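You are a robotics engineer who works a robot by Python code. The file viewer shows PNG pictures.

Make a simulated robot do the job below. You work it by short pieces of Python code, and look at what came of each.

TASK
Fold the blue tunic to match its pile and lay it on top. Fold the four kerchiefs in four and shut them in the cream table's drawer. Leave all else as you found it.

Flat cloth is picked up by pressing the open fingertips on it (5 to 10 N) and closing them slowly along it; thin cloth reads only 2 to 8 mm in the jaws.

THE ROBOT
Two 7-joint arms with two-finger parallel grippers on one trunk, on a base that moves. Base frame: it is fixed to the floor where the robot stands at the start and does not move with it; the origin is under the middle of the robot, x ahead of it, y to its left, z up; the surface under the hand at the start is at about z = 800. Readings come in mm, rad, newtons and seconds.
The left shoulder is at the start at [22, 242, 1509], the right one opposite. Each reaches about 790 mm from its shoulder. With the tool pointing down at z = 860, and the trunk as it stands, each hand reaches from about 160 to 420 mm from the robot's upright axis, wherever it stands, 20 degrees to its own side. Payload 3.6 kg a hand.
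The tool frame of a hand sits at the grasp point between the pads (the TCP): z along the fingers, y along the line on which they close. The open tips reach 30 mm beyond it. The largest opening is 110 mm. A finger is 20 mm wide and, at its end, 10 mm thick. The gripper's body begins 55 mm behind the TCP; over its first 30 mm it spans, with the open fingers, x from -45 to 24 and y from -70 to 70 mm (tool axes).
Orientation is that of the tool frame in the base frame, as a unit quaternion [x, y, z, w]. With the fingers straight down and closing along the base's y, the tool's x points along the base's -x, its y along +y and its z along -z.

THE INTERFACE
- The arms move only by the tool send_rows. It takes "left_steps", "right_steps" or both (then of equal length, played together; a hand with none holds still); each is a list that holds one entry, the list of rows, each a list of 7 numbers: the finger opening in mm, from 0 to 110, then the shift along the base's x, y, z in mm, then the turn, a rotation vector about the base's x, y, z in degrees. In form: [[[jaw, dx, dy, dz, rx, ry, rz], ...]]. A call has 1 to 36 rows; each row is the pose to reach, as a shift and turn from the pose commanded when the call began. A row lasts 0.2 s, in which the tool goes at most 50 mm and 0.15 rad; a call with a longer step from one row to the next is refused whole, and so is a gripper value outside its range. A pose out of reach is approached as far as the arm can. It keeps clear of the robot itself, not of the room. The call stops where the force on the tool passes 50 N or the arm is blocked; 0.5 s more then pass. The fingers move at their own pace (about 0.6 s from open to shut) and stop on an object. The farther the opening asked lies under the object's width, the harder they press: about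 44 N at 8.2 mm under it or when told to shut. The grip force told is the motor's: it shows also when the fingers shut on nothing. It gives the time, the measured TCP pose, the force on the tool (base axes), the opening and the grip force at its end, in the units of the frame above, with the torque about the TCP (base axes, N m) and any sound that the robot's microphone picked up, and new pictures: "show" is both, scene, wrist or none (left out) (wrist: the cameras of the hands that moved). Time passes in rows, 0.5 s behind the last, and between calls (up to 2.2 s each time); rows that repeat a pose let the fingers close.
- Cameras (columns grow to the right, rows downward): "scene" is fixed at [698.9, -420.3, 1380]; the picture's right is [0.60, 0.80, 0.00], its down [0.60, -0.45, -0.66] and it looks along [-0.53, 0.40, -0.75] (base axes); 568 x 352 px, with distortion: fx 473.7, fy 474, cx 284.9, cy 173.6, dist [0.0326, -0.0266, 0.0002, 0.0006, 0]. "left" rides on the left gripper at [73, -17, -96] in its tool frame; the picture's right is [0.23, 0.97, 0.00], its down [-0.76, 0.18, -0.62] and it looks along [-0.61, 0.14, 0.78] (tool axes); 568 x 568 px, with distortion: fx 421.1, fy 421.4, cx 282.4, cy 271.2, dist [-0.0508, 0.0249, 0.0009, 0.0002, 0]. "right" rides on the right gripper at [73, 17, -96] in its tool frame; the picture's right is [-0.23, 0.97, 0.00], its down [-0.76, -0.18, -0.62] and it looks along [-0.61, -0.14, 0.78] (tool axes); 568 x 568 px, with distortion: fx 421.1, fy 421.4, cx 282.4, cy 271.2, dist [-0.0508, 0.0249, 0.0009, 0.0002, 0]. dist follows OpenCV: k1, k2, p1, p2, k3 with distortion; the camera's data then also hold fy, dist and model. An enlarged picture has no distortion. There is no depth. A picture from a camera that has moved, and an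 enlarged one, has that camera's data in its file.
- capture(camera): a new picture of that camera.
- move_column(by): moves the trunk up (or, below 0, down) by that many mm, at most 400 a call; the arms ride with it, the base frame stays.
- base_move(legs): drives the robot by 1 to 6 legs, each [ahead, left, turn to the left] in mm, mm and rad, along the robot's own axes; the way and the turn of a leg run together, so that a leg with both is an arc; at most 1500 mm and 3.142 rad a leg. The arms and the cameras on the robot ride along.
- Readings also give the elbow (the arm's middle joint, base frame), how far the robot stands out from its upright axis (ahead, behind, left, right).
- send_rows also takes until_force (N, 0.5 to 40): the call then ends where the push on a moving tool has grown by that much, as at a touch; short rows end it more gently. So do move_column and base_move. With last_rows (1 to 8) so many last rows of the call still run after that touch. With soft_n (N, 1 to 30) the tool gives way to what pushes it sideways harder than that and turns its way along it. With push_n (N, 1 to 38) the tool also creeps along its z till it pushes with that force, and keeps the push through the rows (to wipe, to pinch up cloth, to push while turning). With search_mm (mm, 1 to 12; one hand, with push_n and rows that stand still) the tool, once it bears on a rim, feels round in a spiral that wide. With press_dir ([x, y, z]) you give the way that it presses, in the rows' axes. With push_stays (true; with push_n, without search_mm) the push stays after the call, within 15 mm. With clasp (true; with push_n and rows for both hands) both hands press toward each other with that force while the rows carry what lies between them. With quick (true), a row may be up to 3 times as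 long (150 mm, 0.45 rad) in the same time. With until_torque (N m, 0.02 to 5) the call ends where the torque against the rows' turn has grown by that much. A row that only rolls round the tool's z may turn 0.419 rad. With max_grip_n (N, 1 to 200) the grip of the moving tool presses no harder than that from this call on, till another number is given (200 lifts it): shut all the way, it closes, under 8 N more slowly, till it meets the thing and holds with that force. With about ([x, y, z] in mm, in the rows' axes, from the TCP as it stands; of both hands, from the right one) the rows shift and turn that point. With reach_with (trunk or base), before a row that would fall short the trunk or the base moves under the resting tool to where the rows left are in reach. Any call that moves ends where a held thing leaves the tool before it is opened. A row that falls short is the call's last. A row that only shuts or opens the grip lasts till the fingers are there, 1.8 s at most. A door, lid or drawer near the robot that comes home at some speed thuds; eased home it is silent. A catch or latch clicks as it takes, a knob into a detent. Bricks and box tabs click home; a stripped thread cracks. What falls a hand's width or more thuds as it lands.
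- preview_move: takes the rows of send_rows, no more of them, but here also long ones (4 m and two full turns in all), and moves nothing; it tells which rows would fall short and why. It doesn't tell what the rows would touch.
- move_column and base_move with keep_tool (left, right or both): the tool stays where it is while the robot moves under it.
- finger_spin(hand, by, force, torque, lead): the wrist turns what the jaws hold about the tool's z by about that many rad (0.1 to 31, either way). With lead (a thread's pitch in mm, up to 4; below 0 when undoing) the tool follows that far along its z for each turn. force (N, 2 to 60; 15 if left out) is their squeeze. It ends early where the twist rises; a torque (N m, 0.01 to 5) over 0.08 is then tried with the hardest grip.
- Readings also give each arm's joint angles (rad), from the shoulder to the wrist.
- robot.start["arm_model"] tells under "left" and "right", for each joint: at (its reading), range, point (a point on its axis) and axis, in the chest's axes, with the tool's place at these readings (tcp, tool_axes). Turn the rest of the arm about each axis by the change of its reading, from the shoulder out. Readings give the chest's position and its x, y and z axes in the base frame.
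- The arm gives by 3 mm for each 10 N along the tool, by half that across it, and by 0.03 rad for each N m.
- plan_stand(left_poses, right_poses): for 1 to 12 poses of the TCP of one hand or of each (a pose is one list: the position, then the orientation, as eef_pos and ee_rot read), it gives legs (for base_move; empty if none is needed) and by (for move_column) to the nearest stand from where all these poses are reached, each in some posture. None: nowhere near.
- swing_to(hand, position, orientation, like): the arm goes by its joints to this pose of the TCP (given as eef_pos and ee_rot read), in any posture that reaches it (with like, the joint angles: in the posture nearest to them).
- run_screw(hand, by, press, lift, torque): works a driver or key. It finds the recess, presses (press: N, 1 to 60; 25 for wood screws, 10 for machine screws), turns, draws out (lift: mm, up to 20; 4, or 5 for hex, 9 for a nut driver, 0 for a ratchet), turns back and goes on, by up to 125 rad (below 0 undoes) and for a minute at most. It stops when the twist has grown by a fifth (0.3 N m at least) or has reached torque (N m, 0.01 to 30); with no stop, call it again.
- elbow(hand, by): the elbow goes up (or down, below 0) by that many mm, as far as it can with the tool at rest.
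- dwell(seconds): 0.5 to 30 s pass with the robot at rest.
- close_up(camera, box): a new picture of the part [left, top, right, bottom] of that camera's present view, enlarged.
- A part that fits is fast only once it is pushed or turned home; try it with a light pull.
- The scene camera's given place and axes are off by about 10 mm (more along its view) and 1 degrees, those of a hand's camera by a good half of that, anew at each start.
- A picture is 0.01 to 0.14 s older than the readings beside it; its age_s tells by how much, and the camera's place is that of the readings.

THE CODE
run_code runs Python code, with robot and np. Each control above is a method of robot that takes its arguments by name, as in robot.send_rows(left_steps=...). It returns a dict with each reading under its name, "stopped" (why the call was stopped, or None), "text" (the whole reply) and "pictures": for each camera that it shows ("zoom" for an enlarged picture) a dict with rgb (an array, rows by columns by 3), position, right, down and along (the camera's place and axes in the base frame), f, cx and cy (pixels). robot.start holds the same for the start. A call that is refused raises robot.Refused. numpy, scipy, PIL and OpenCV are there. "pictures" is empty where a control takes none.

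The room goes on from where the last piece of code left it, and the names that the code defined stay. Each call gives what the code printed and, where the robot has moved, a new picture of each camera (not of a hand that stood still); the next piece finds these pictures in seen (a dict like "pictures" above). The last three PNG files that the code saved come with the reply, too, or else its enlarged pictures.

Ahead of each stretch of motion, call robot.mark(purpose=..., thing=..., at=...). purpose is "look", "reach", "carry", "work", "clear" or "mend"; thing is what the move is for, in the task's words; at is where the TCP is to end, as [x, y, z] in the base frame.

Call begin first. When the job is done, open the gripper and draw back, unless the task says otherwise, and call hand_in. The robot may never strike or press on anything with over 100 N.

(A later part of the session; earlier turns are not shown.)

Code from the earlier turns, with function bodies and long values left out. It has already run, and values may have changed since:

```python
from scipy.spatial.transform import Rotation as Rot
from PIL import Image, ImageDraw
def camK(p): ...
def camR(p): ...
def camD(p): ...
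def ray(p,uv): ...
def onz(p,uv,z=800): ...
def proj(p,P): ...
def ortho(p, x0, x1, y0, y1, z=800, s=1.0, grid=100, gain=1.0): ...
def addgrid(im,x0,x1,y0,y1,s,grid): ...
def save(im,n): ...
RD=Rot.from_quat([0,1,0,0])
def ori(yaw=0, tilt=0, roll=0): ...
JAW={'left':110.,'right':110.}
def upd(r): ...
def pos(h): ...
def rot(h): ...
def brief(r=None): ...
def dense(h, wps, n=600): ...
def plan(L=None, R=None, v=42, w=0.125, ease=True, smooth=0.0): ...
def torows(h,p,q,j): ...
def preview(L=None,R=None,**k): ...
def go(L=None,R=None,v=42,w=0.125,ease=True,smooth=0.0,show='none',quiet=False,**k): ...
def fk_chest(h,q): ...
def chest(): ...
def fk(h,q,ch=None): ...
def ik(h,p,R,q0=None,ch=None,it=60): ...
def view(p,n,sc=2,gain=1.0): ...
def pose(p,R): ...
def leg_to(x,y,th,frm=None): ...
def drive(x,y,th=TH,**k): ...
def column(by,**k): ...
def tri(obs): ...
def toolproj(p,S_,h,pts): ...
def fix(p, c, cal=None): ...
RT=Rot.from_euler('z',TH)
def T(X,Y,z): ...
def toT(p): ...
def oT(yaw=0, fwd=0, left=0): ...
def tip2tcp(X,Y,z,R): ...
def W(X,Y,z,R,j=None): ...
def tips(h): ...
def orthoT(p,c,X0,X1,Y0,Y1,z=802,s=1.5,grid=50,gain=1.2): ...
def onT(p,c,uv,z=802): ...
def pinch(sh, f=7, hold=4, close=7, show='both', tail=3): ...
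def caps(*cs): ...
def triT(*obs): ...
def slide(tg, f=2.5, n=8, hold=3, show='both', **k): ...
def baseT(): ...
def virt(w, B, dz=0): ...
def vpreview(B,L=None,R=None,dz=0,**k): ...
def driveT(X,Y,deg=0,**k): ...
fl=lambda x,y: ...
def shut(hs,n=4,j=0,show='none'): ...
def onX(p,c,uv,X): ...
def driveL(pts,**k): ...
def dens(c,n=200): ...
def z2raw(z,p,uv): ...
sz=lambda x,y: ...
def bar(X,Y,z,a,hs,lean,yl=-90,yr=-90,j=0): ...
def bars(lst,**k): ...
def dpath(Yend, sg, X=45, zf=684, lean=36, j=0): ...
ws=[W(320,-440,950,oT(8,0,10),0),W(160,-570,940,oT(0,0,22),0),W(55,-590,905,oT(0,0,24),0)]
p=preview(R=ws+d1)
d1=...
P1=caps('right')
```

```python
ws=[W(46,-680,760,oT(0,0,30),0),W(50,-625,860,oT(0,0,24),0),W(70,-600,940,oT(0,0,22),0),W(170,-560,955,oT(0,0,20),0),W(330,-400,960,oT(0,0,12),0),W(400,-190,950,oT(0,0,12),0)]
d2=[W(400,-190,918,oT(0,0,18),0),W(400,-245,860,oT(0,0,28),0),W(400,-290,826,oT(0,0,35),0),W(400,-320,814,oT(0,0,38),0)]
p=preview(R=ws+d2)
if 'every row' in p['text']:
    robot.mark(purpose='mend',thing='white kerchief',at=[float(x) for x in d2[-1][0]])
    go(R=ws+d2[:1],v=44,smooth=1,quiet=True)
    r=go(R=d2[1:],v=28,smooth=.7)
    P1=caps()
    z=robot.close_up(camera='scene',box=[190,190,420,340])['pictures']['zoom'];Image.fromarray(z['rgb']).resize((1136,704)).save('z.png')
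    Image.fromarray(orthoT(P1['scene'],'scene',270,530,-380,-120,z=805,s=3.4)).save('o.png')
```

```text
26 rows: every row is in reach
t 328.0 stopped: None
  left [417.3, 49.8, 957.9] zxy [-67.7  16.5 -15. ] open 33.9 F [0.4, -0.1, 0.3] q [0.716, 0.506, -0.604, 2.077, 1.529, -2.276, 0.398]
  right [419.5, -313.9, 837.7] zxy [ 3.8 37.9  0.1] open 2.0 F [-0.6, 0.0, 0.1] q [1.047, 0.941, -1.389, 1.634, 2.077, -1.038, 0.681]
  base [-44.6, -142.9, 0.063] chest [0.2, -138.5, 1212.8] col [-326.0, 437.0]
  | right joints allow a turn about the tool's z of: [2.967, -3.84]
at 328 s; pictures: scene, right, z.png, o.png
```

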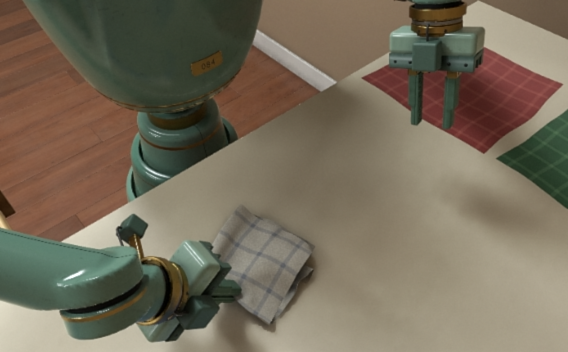

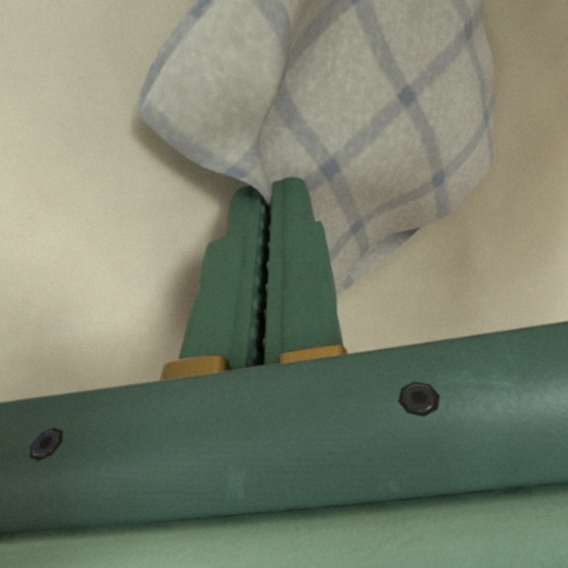

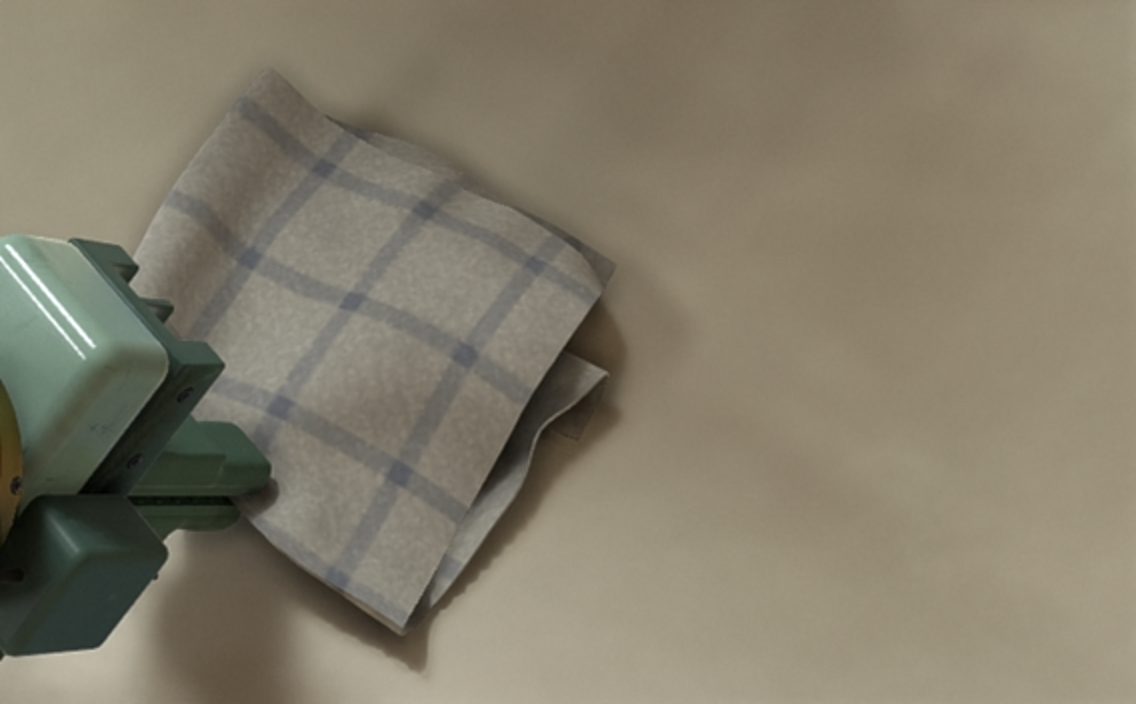

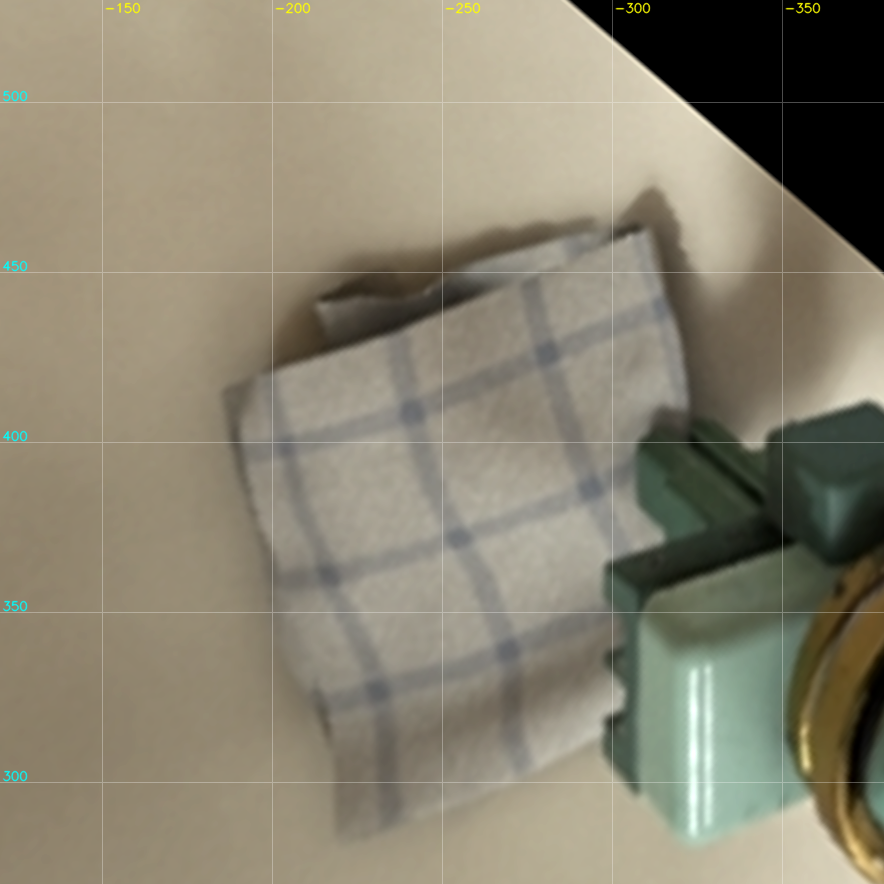

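```python
view(P1['left'],'l.png',1)
z=robot.close_up(camera='left',box=[0,240,200,440])['pictures']['zoom'];Image.fromarray(np.clip(z['rgb'][::-1,::-1]*1.4,0,255).astype(np.uint8)).resize((1000,1000)).save('z.png')
```

```text
at 328 s; pictures: l.png, z.png
```

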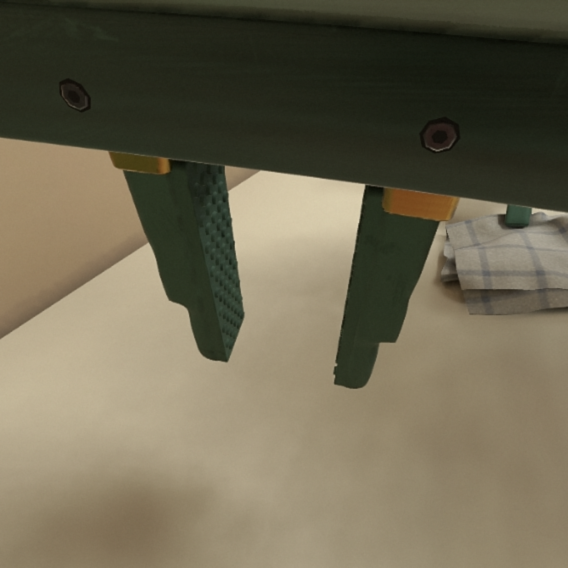

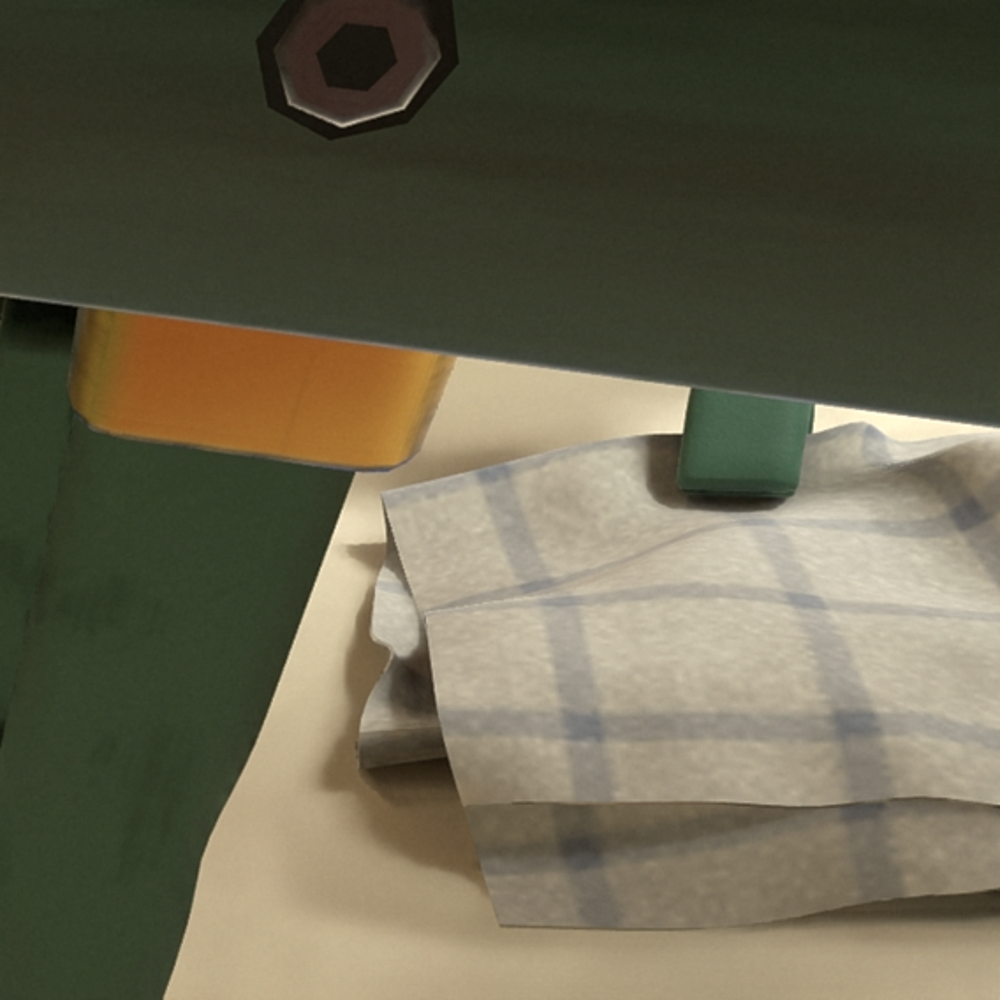

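```python
ws=[W(400,-300,870,oT(0,0,22),0),W(405,-300,955,oT(0,0,0),0)]
robot.mark(purpose='mend',thing='white kerchief',at=[float(x) for x in T(410,-160,840)])
r=go(R=ws,v=34,smooth=.7,quiet=True)
P1=caps()
z=robot.close_up(camera='scene',box=[120,170,380,340])['pictures']['zoom'];Image.fromarray(z['rgb']).resize((1136,704)).save('z.png')
```

```text
at 330 s; pictures: scene, right, z.png
```

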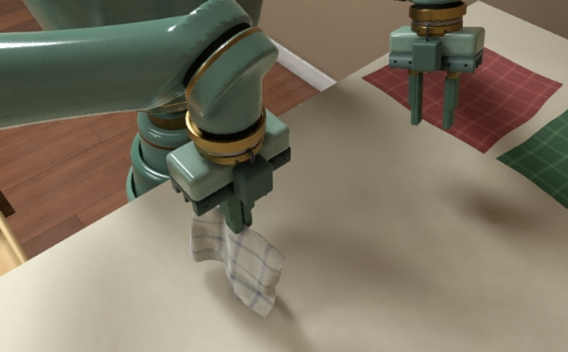

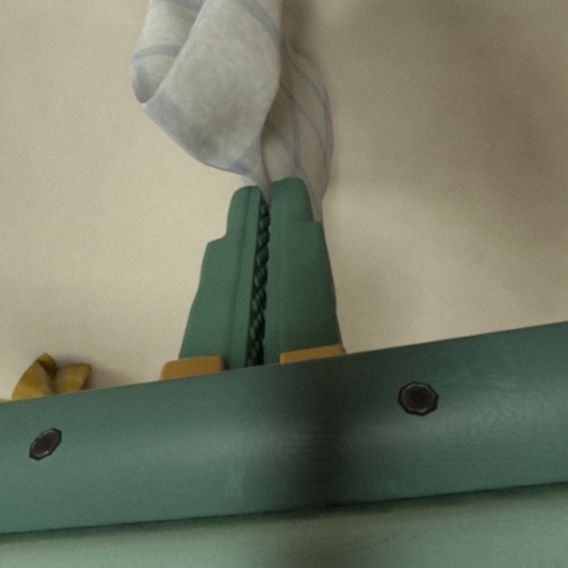

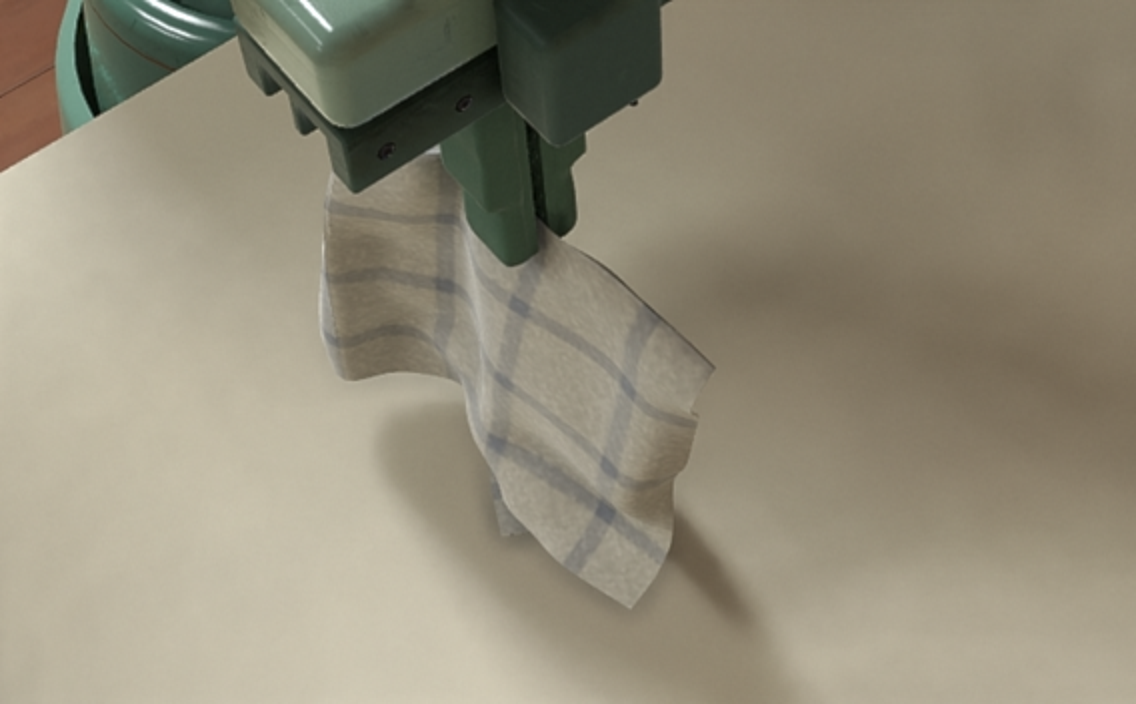

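```python
d2=[W(390,-375,940,oT(0,0,-10),0),W(390,-360,912,oT(0,0,-18),0),W(390,-305,858,oT(0,0,-28),0),W(390,-255,824,oT(0,0,-35),0),W(390,-220,814,oT(0,0,-38),0)]
p=preview(R=d2)
if 'every row' in p['text']:
    r=go(R=d2,v=28,smooth=.7)
    P1=caps()
    z=robot.close_up(camera='scene',box=[130,200,370,350])['pictures']['zoom'];Image.fromarray(z['rgb']).resize((1136,704)).save('z.png')
    Image.fromarray(orthoT(P1['scene'],'scene',270,530,-410,-150,z=808,s=3.4)).save('o.png')
```

```text
9 rows: every row is in reach
t 334.4 stopped: None
  left [417.3, 49.8, 958.0] zxy [-67.7  16.4 -15. ] open 33.9 F [0.3, -0.1, 0.3] q [0.716, 0.506, -0.604, 2.077, 1.529, -2.276, 0.398]
  right [400.6, -177.1, 838.3] zxy [  3.8 -38.    0.1] open 2.0 F [-0.6, -0.9, 0.0] q [1.494, -0.103, -2.086, 1.203, 2.133, -2.089, 2.103]
  base [-44.6, -142.9, 0.063] chest [0.2, -138.6, 1212.8] col [-326.0, 437.0]
  | right joints allow a turn about the tool's z of: [1.047, -5.411]
at 334 s; pictures: scene, right, z.png, o.png
```

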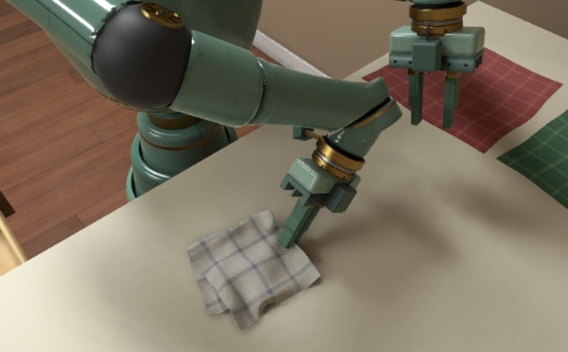

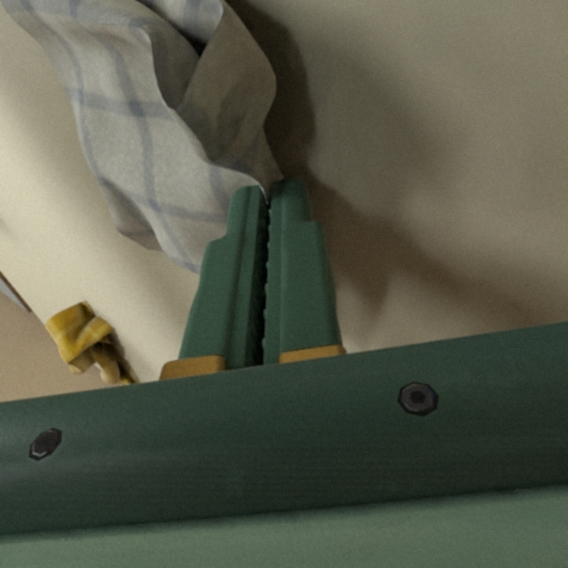

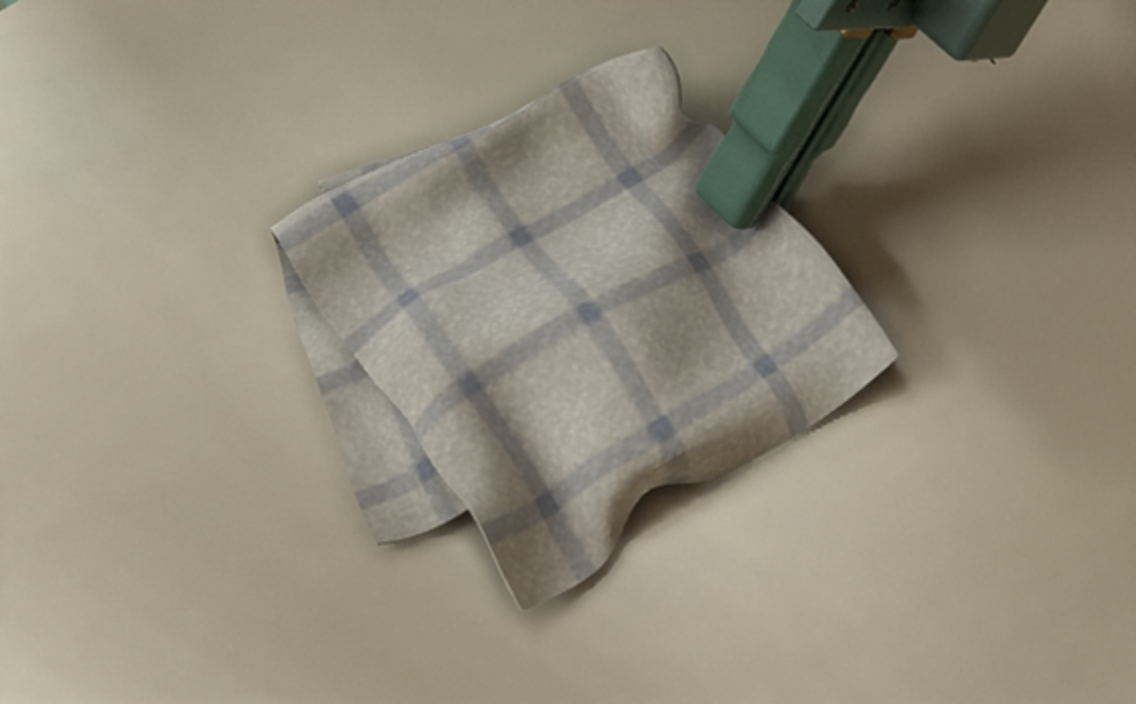

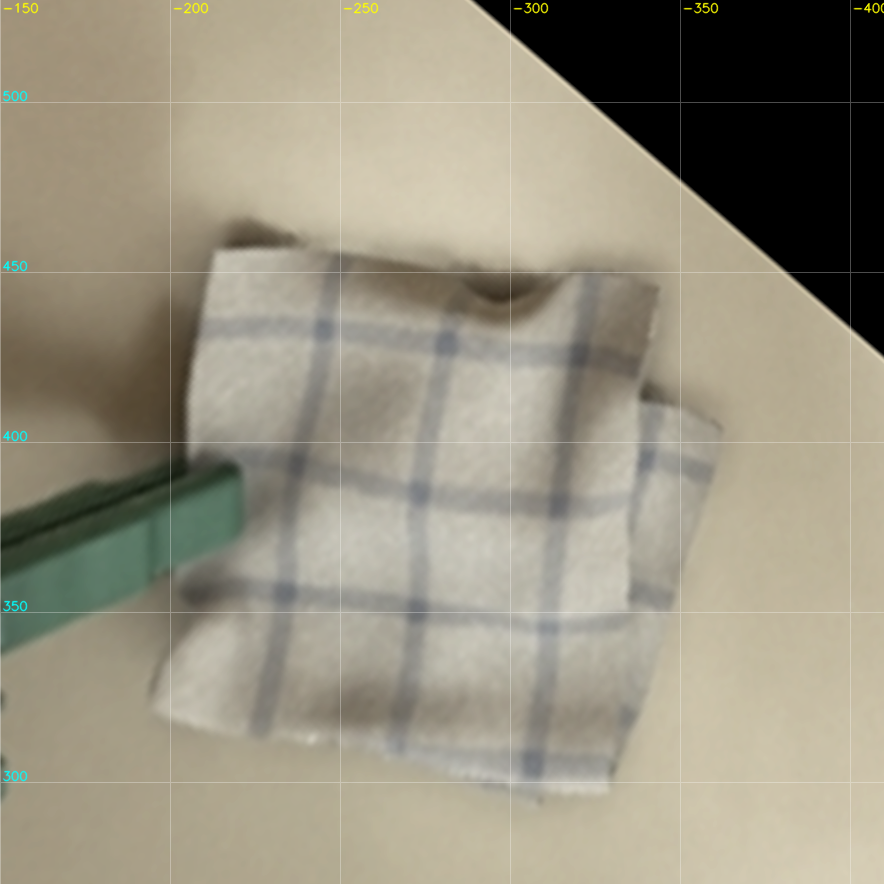

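```python
robot.mark(purpose='mend',thing='white kerchief',at=[float(x) for x in T(365,-335,860)])
shut(['right'],n=2,j=12)
ws=[W(390,-196,822,oT(0,0,-38),16),W(390,-186,855,oT(5,0,-30),24),W(368,-335,890,oT(66),50)]
p=preview(R=ws)
if 'every row' in p['text']:
    r=go(R=ws,v=34,smooth=.5)
    P1=caps()
    z=robot.close_up(camera='scene',box=[130,200,370,350])['pictures']['zoom'];Image.fromarray(z['rgb']).resize((1136,704)).save('z.png')
    Image.fromarray(orthoT(P1['right'],'right',270,530,-410,-150,z=808,s=3.4)).save('o.png')
```

```text
open [12.2] grip [0.1] None
13 rows: every row is in reach
t 338.3 stopped: None
  left [417.3, 49.9, 957.8] zxy [-67.7  16.4 -15. ] open 33.9 F [0.4, -0.1, 0.2] q [0.716, 0.506, -0.604, 2.077, 1.531, -2.276, 0.398]
  right [386.8, -312.9, 920.3] zxy [69.2  0.  -0.2] open 50.2 F [-0.2, -0.4, 0.2] q [1.398, 0.838, -1.541, 2.014, 1.862, -1.785, 0.597]
  base [-44.6, -142.9, 0.063] chest [0.3, -138.4, 1212.6] col [-326.0, 437.0]
  | right joints allow a turn about the tool's z of: [2.443, -3.665]
at 338 s; pictures: scene, right, z.png, o.png
```

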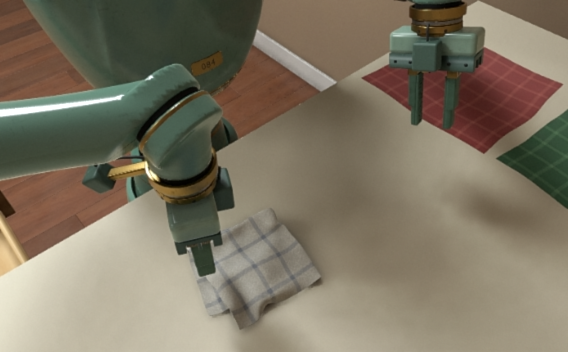

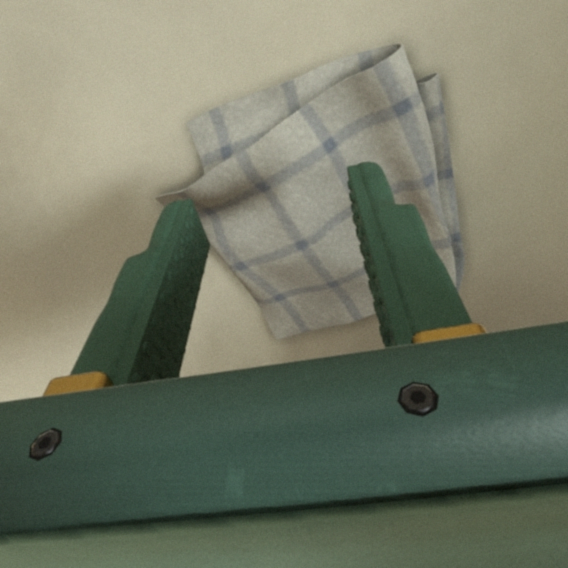

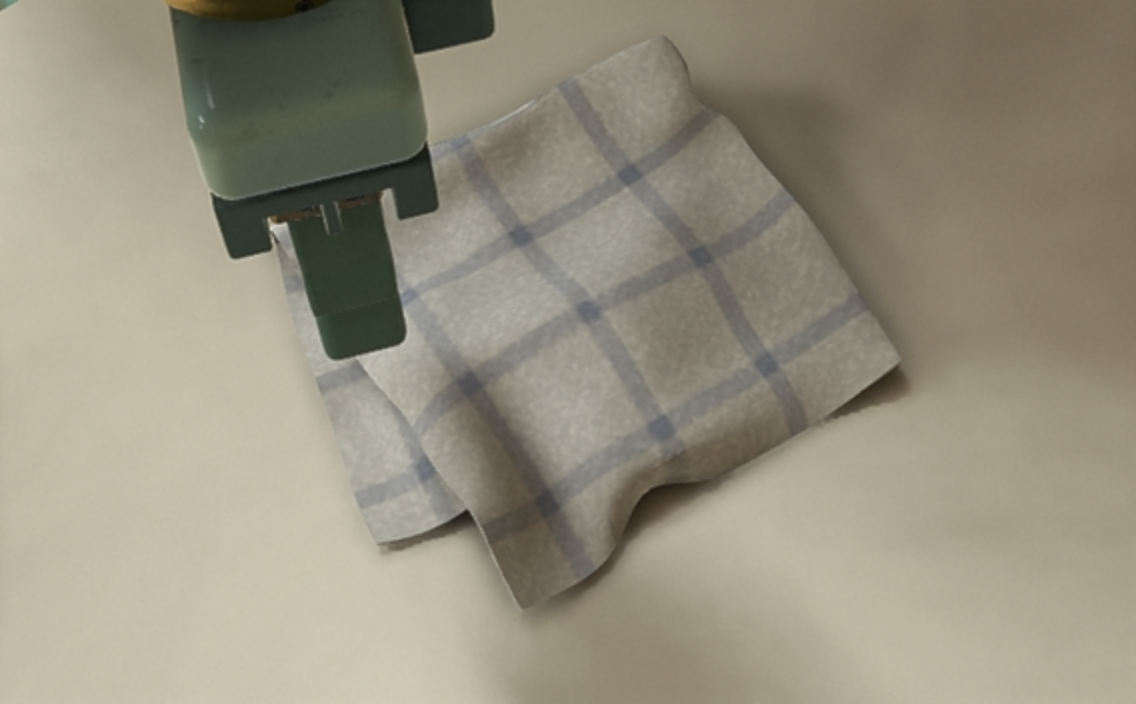

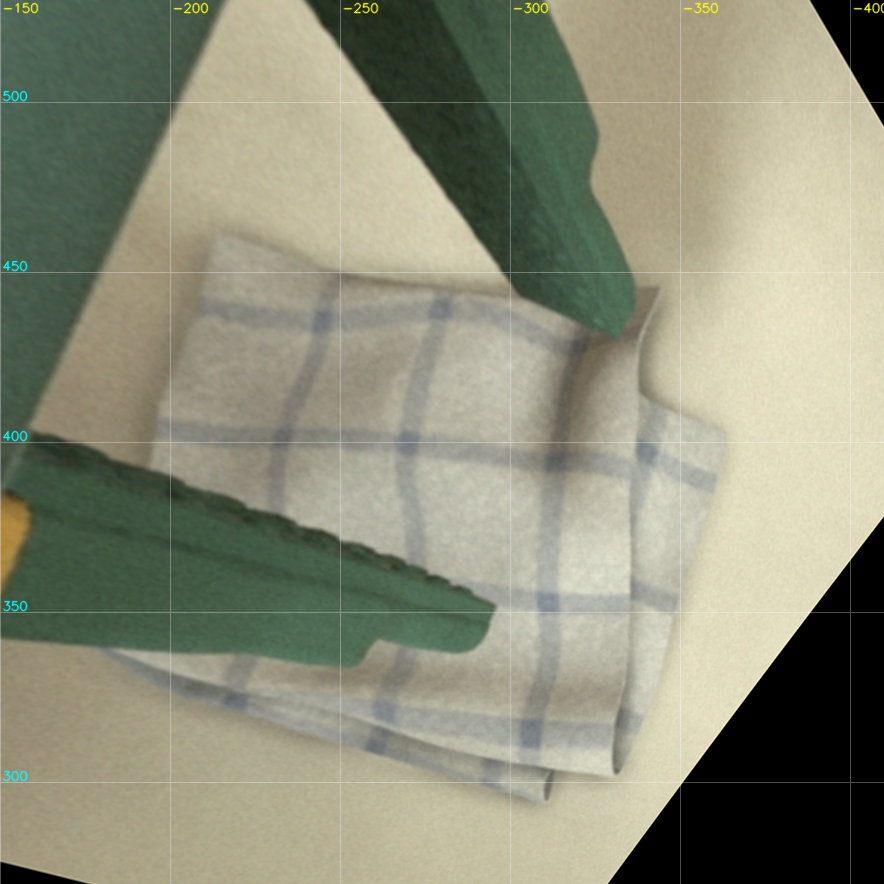

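```python
Rp=oT(64,-3,1.3)
robot.mark(purpose='mend',thing='white kerchief',at=[float(x) for x in T(354,-333,834)])
go(R=[W(372,-338,840,Rp,44),W(372,-338,813,Rp,44)],v=30,quiet=True)
r=slide({'right':(-18.5,5.5,3.6,82)},f=3,n=6,hold=4)
P1=caps()
z=robot.close_up(camera='scene',box=[130,200,370,350])['pictures']['zoom'];Image.fromarray(z['rgb']).resize((1136,704)).save('z.png')
```

```text
t 342.0 stopped: None
  left [417.2, 49.8, 957.9] zxy [-67.7  16.4 -15. ] open 33.9 F [0.5, -0.1, 0.2] q [0.716, 0.506, -0.604, 2.077, 1.531, -2.276, 0.398]
  right [374.3, -311.2, 836.4] zxy [70.9  3.6  0.5] open 82.4 F [-0.1, -0.6, 0.8] q [1.211, 0.787, -1.562, 1.881, 1.693, -1.642, 0.443]
  base [-44.6, -142.9, 0.063] chest [0.2, -138.6, 1212.6] col [-326.0, 437.0]
  | right joints allow a turn about the tool's z of: [2.443, -3.491]
  tips [[353.3, -332.4, 806.5]]
at 342 s; pictures: scene, right, z.png
```

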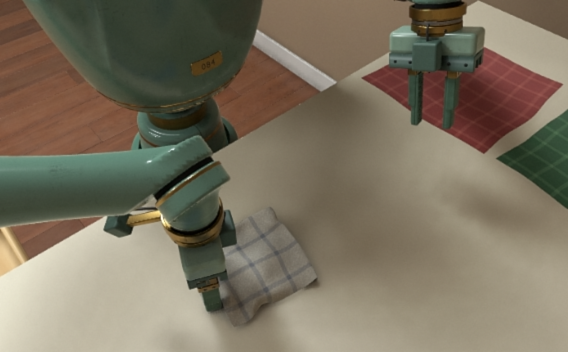

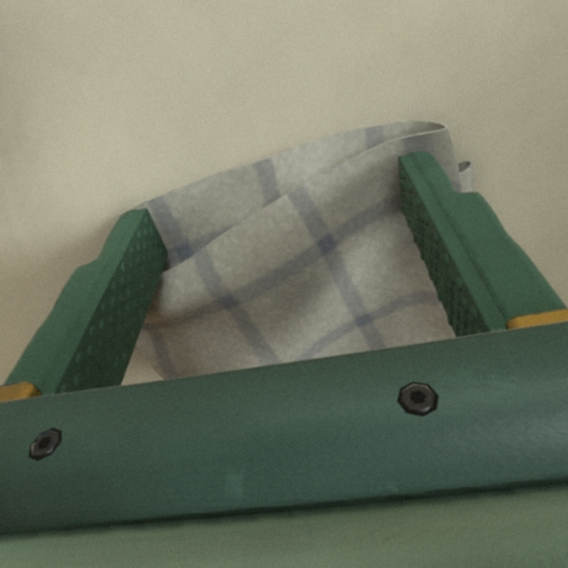

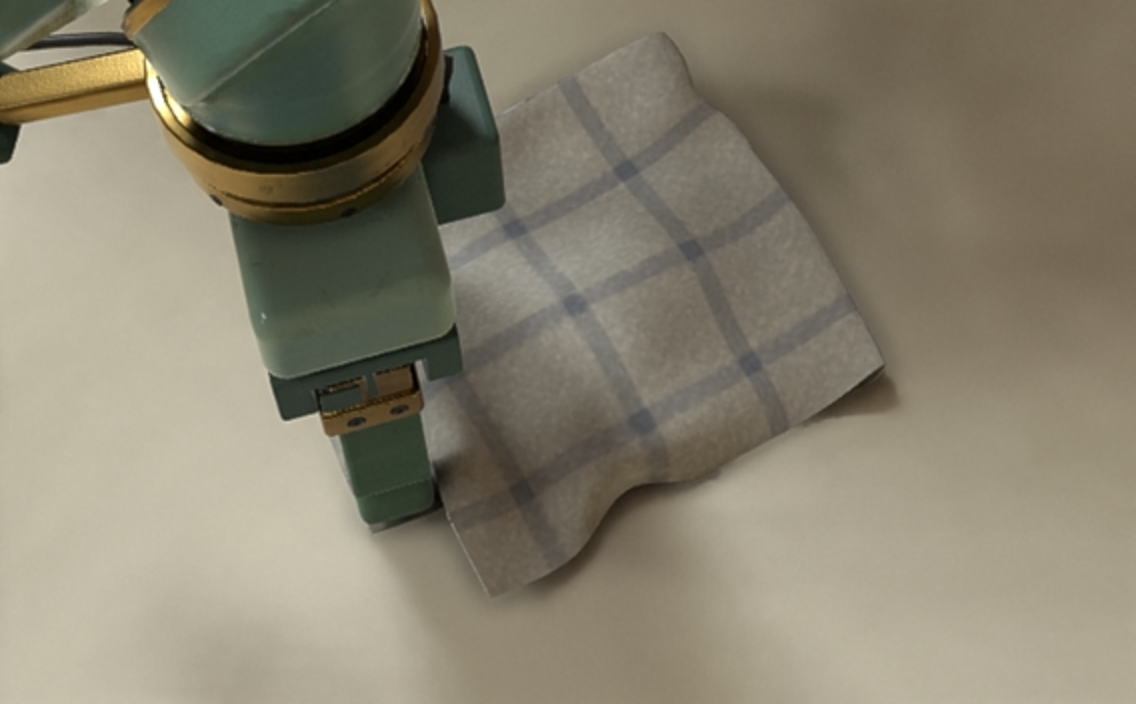

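```python
R1=oT(67.6,-0.9,0.4);R2=oT(73.3,-0.9,0.3)
ws=[W(353.5,-332.5,806.5,R1,82)]*4
for s in (1-np.cos(np.pi*np.arange(1,6)/5))/2:
    ws.append(W(353.5+12.5*s,-332.5+1*s,806.5,oT(67.6+5.7*s,-0.9,0.35),82+23*s))
ws.append(ws[-1])
rows=torows('right',np.array([w[0] for w in ws]),Rot.concatenate([w[1] for w in ws]),[w[2] for w in ws])
r=upd(robot.send_rows(right_steps=[rows],push_n=6,press_dir=[0,0,-1]));JAW['right']=105.;brief(r);print(tips('right'))
P1=caps()
z=robot.close_up(camera='scene',box=[130,200,370,350])['pictures']['zoom'];Image.fromarray(z['rgb']).resize((1136,704)).save('z.png')
```

```text
t 344.5 stopped: None
  left [416.9, 49.9, 958.1] zxy [-67.7  16.5 -15. ] open 33.9 F [0.4, -0.1, 0.2] q [0.716, 0.506, -0.604, 2.077, 1.529, -2.276, 0.398]
  right [385.0, -309.6, 833.8] zxy [76.7  0.5 -0.4] open 105.3 F [-1.2, -0.2, 6.9] q [1.201, 0.778, -1.557, 1.873, 1.625, -1.621, 0.346]
  base [-44.6, -142.9, 0.063] chest [-0.3, -138.4, 1212.7] col [-326.0, 437.0]
  | right joints allow a turn about the tool's z of: [2.618, -3.316]
[ 365.8 -331.6  803.8]
at 345 s; pictures: scene, right, z.png
```

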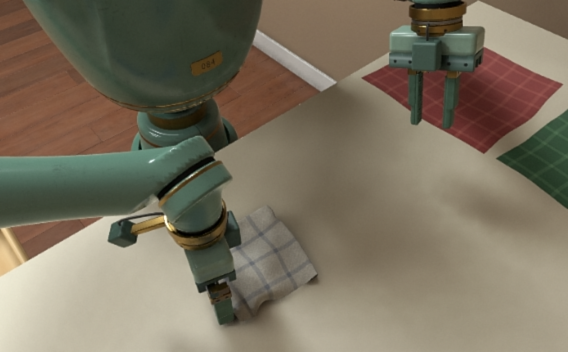

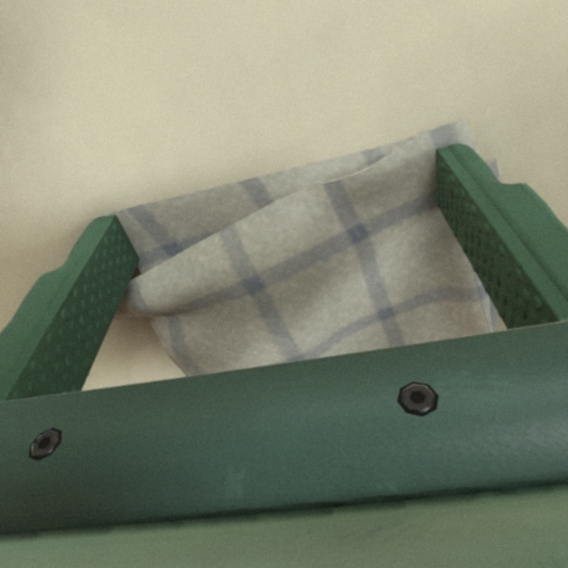

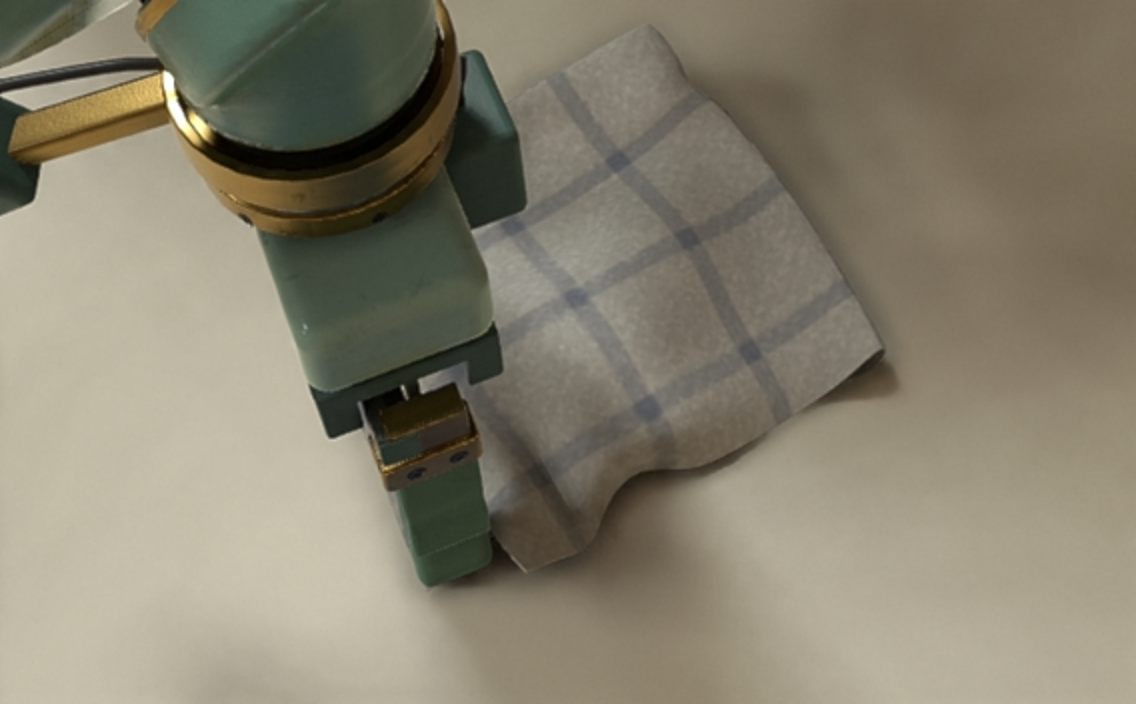

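```python
ws=[W(366,-332,850,oT(72),100),W(350,-245,925,oT(5,8,0),70)]
robot.mark(purpose='reach',thing='white kerchief',at=[float(x) for x in ws[-1][0]])
r=go(R=ws,v=36,smooth=.5,quiet=True)
P1=caps()
z=robot.close_up(camera='scene',box=[130,200,370,350])['pictures']['zoom'];Image.fromarray(z['rgb']).resize((1136,704)).save('z.png')
Image.fromarray(np.hstack([orthoT(P1[c],c,270,500,-390,-160,z=808,s=2.6) for c in('scene','right')])).save('o.png')
```

```text
at 347 s; pictures: scene, right, z.png, o.png
```

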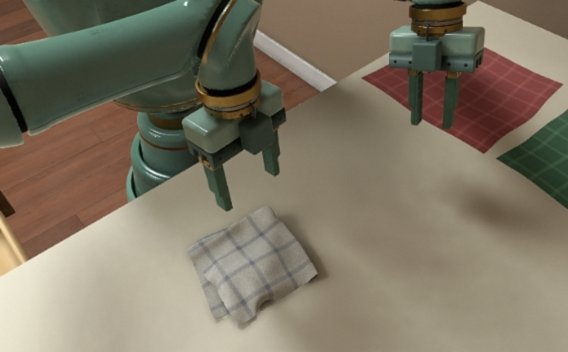

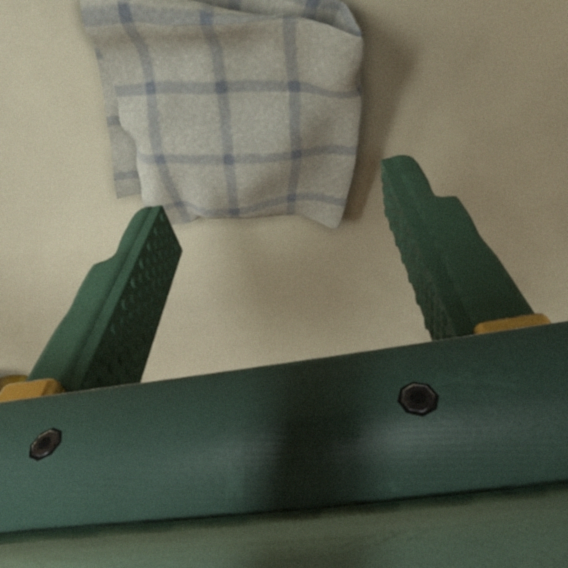

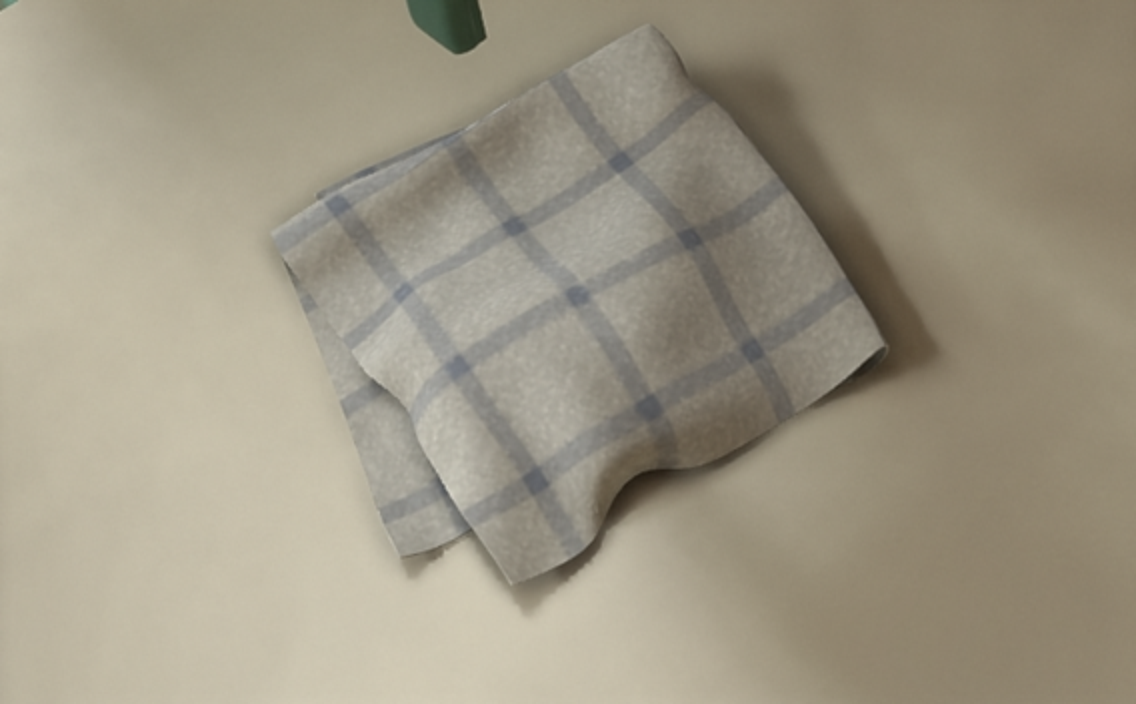

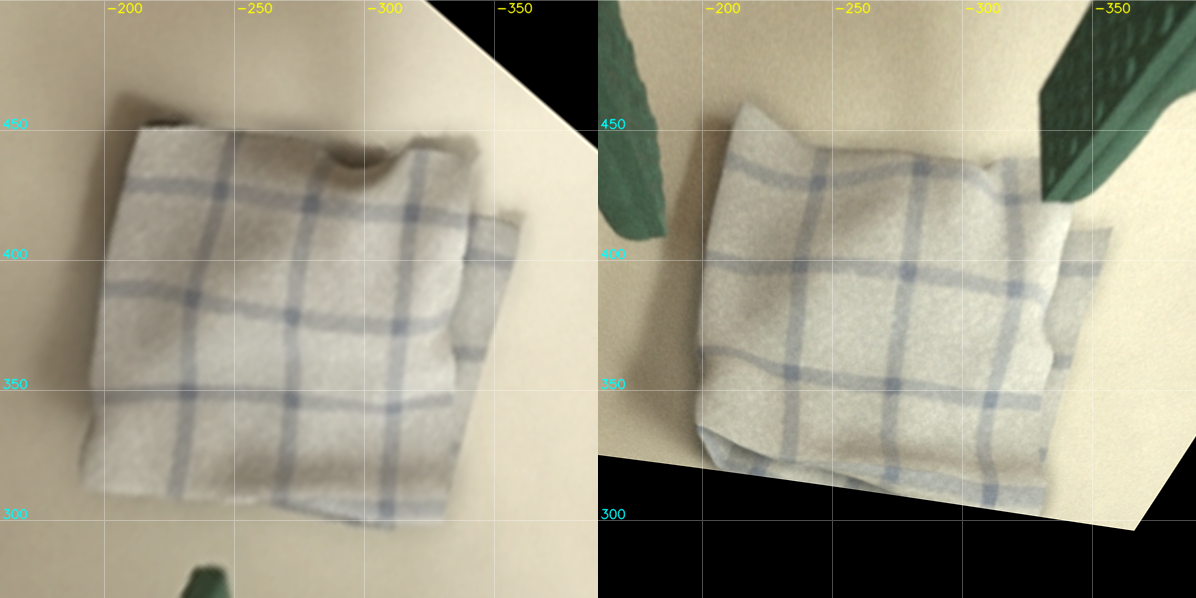

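```python
def oS(a,lean):
    # closing along the cloth's Y (turned by a), fingers leaning to that +Y by lean
    return RT*Rot.from_euler('z',a,degrees=True)*Rot.from_euler('x',lean,degrees=True)*RD
Rs=oS(-7,-40)
ws=[W(395,-185,860,oS(-7,-36),42),W(394,-192,823,Rs,40),W(391,-224,821.5,Rs,40)]
p=preview(R=ws)
if 'every row' in p['text']:
    robot.mark(purpose='reach',thing='white kerchief',at=[float(x) for x in ws[-1][0]])
    r=go(R=ws,v=30,smooth=.4)
    P1=caps();view(P1['right'],'r.png',2,1.2)
    z=robot.close_up(camera='scene',box=[170,170,410,320])['pictures']['zoom'];Image.fromarray(z['rgb']).resize((1136,704)).save('z.png')
```

```text
9 rows: every row is in reach
t 350.3 stopped: None
  left [417.3, 50.0, 957.7] zxy [-67.7  16.3 -15. ] open 33.9 F [0.4, -0.1, 0.3] q [0.714, 0.506, -0.602, 2.075, 1.525, -2.274, 0.394]
  right [404.9, -181.2, 843.7] zxy [ -3.3 -40.    0. ] open 39.4 F [-0.1, -0.5, -0.5] q [1.23, -0.045, -1.644, 1.11, 2.147, -2.69, 2.466]
  base [-44.6, -142.9, 0.063] chest [0.1, -138.3, 1213.4] col [-326.0, 437.0]
  | right joints allow a turn about the tool's z of: [1.047, -5.585]
at 350 s; pictures: scene, right, r.png, z.png
```

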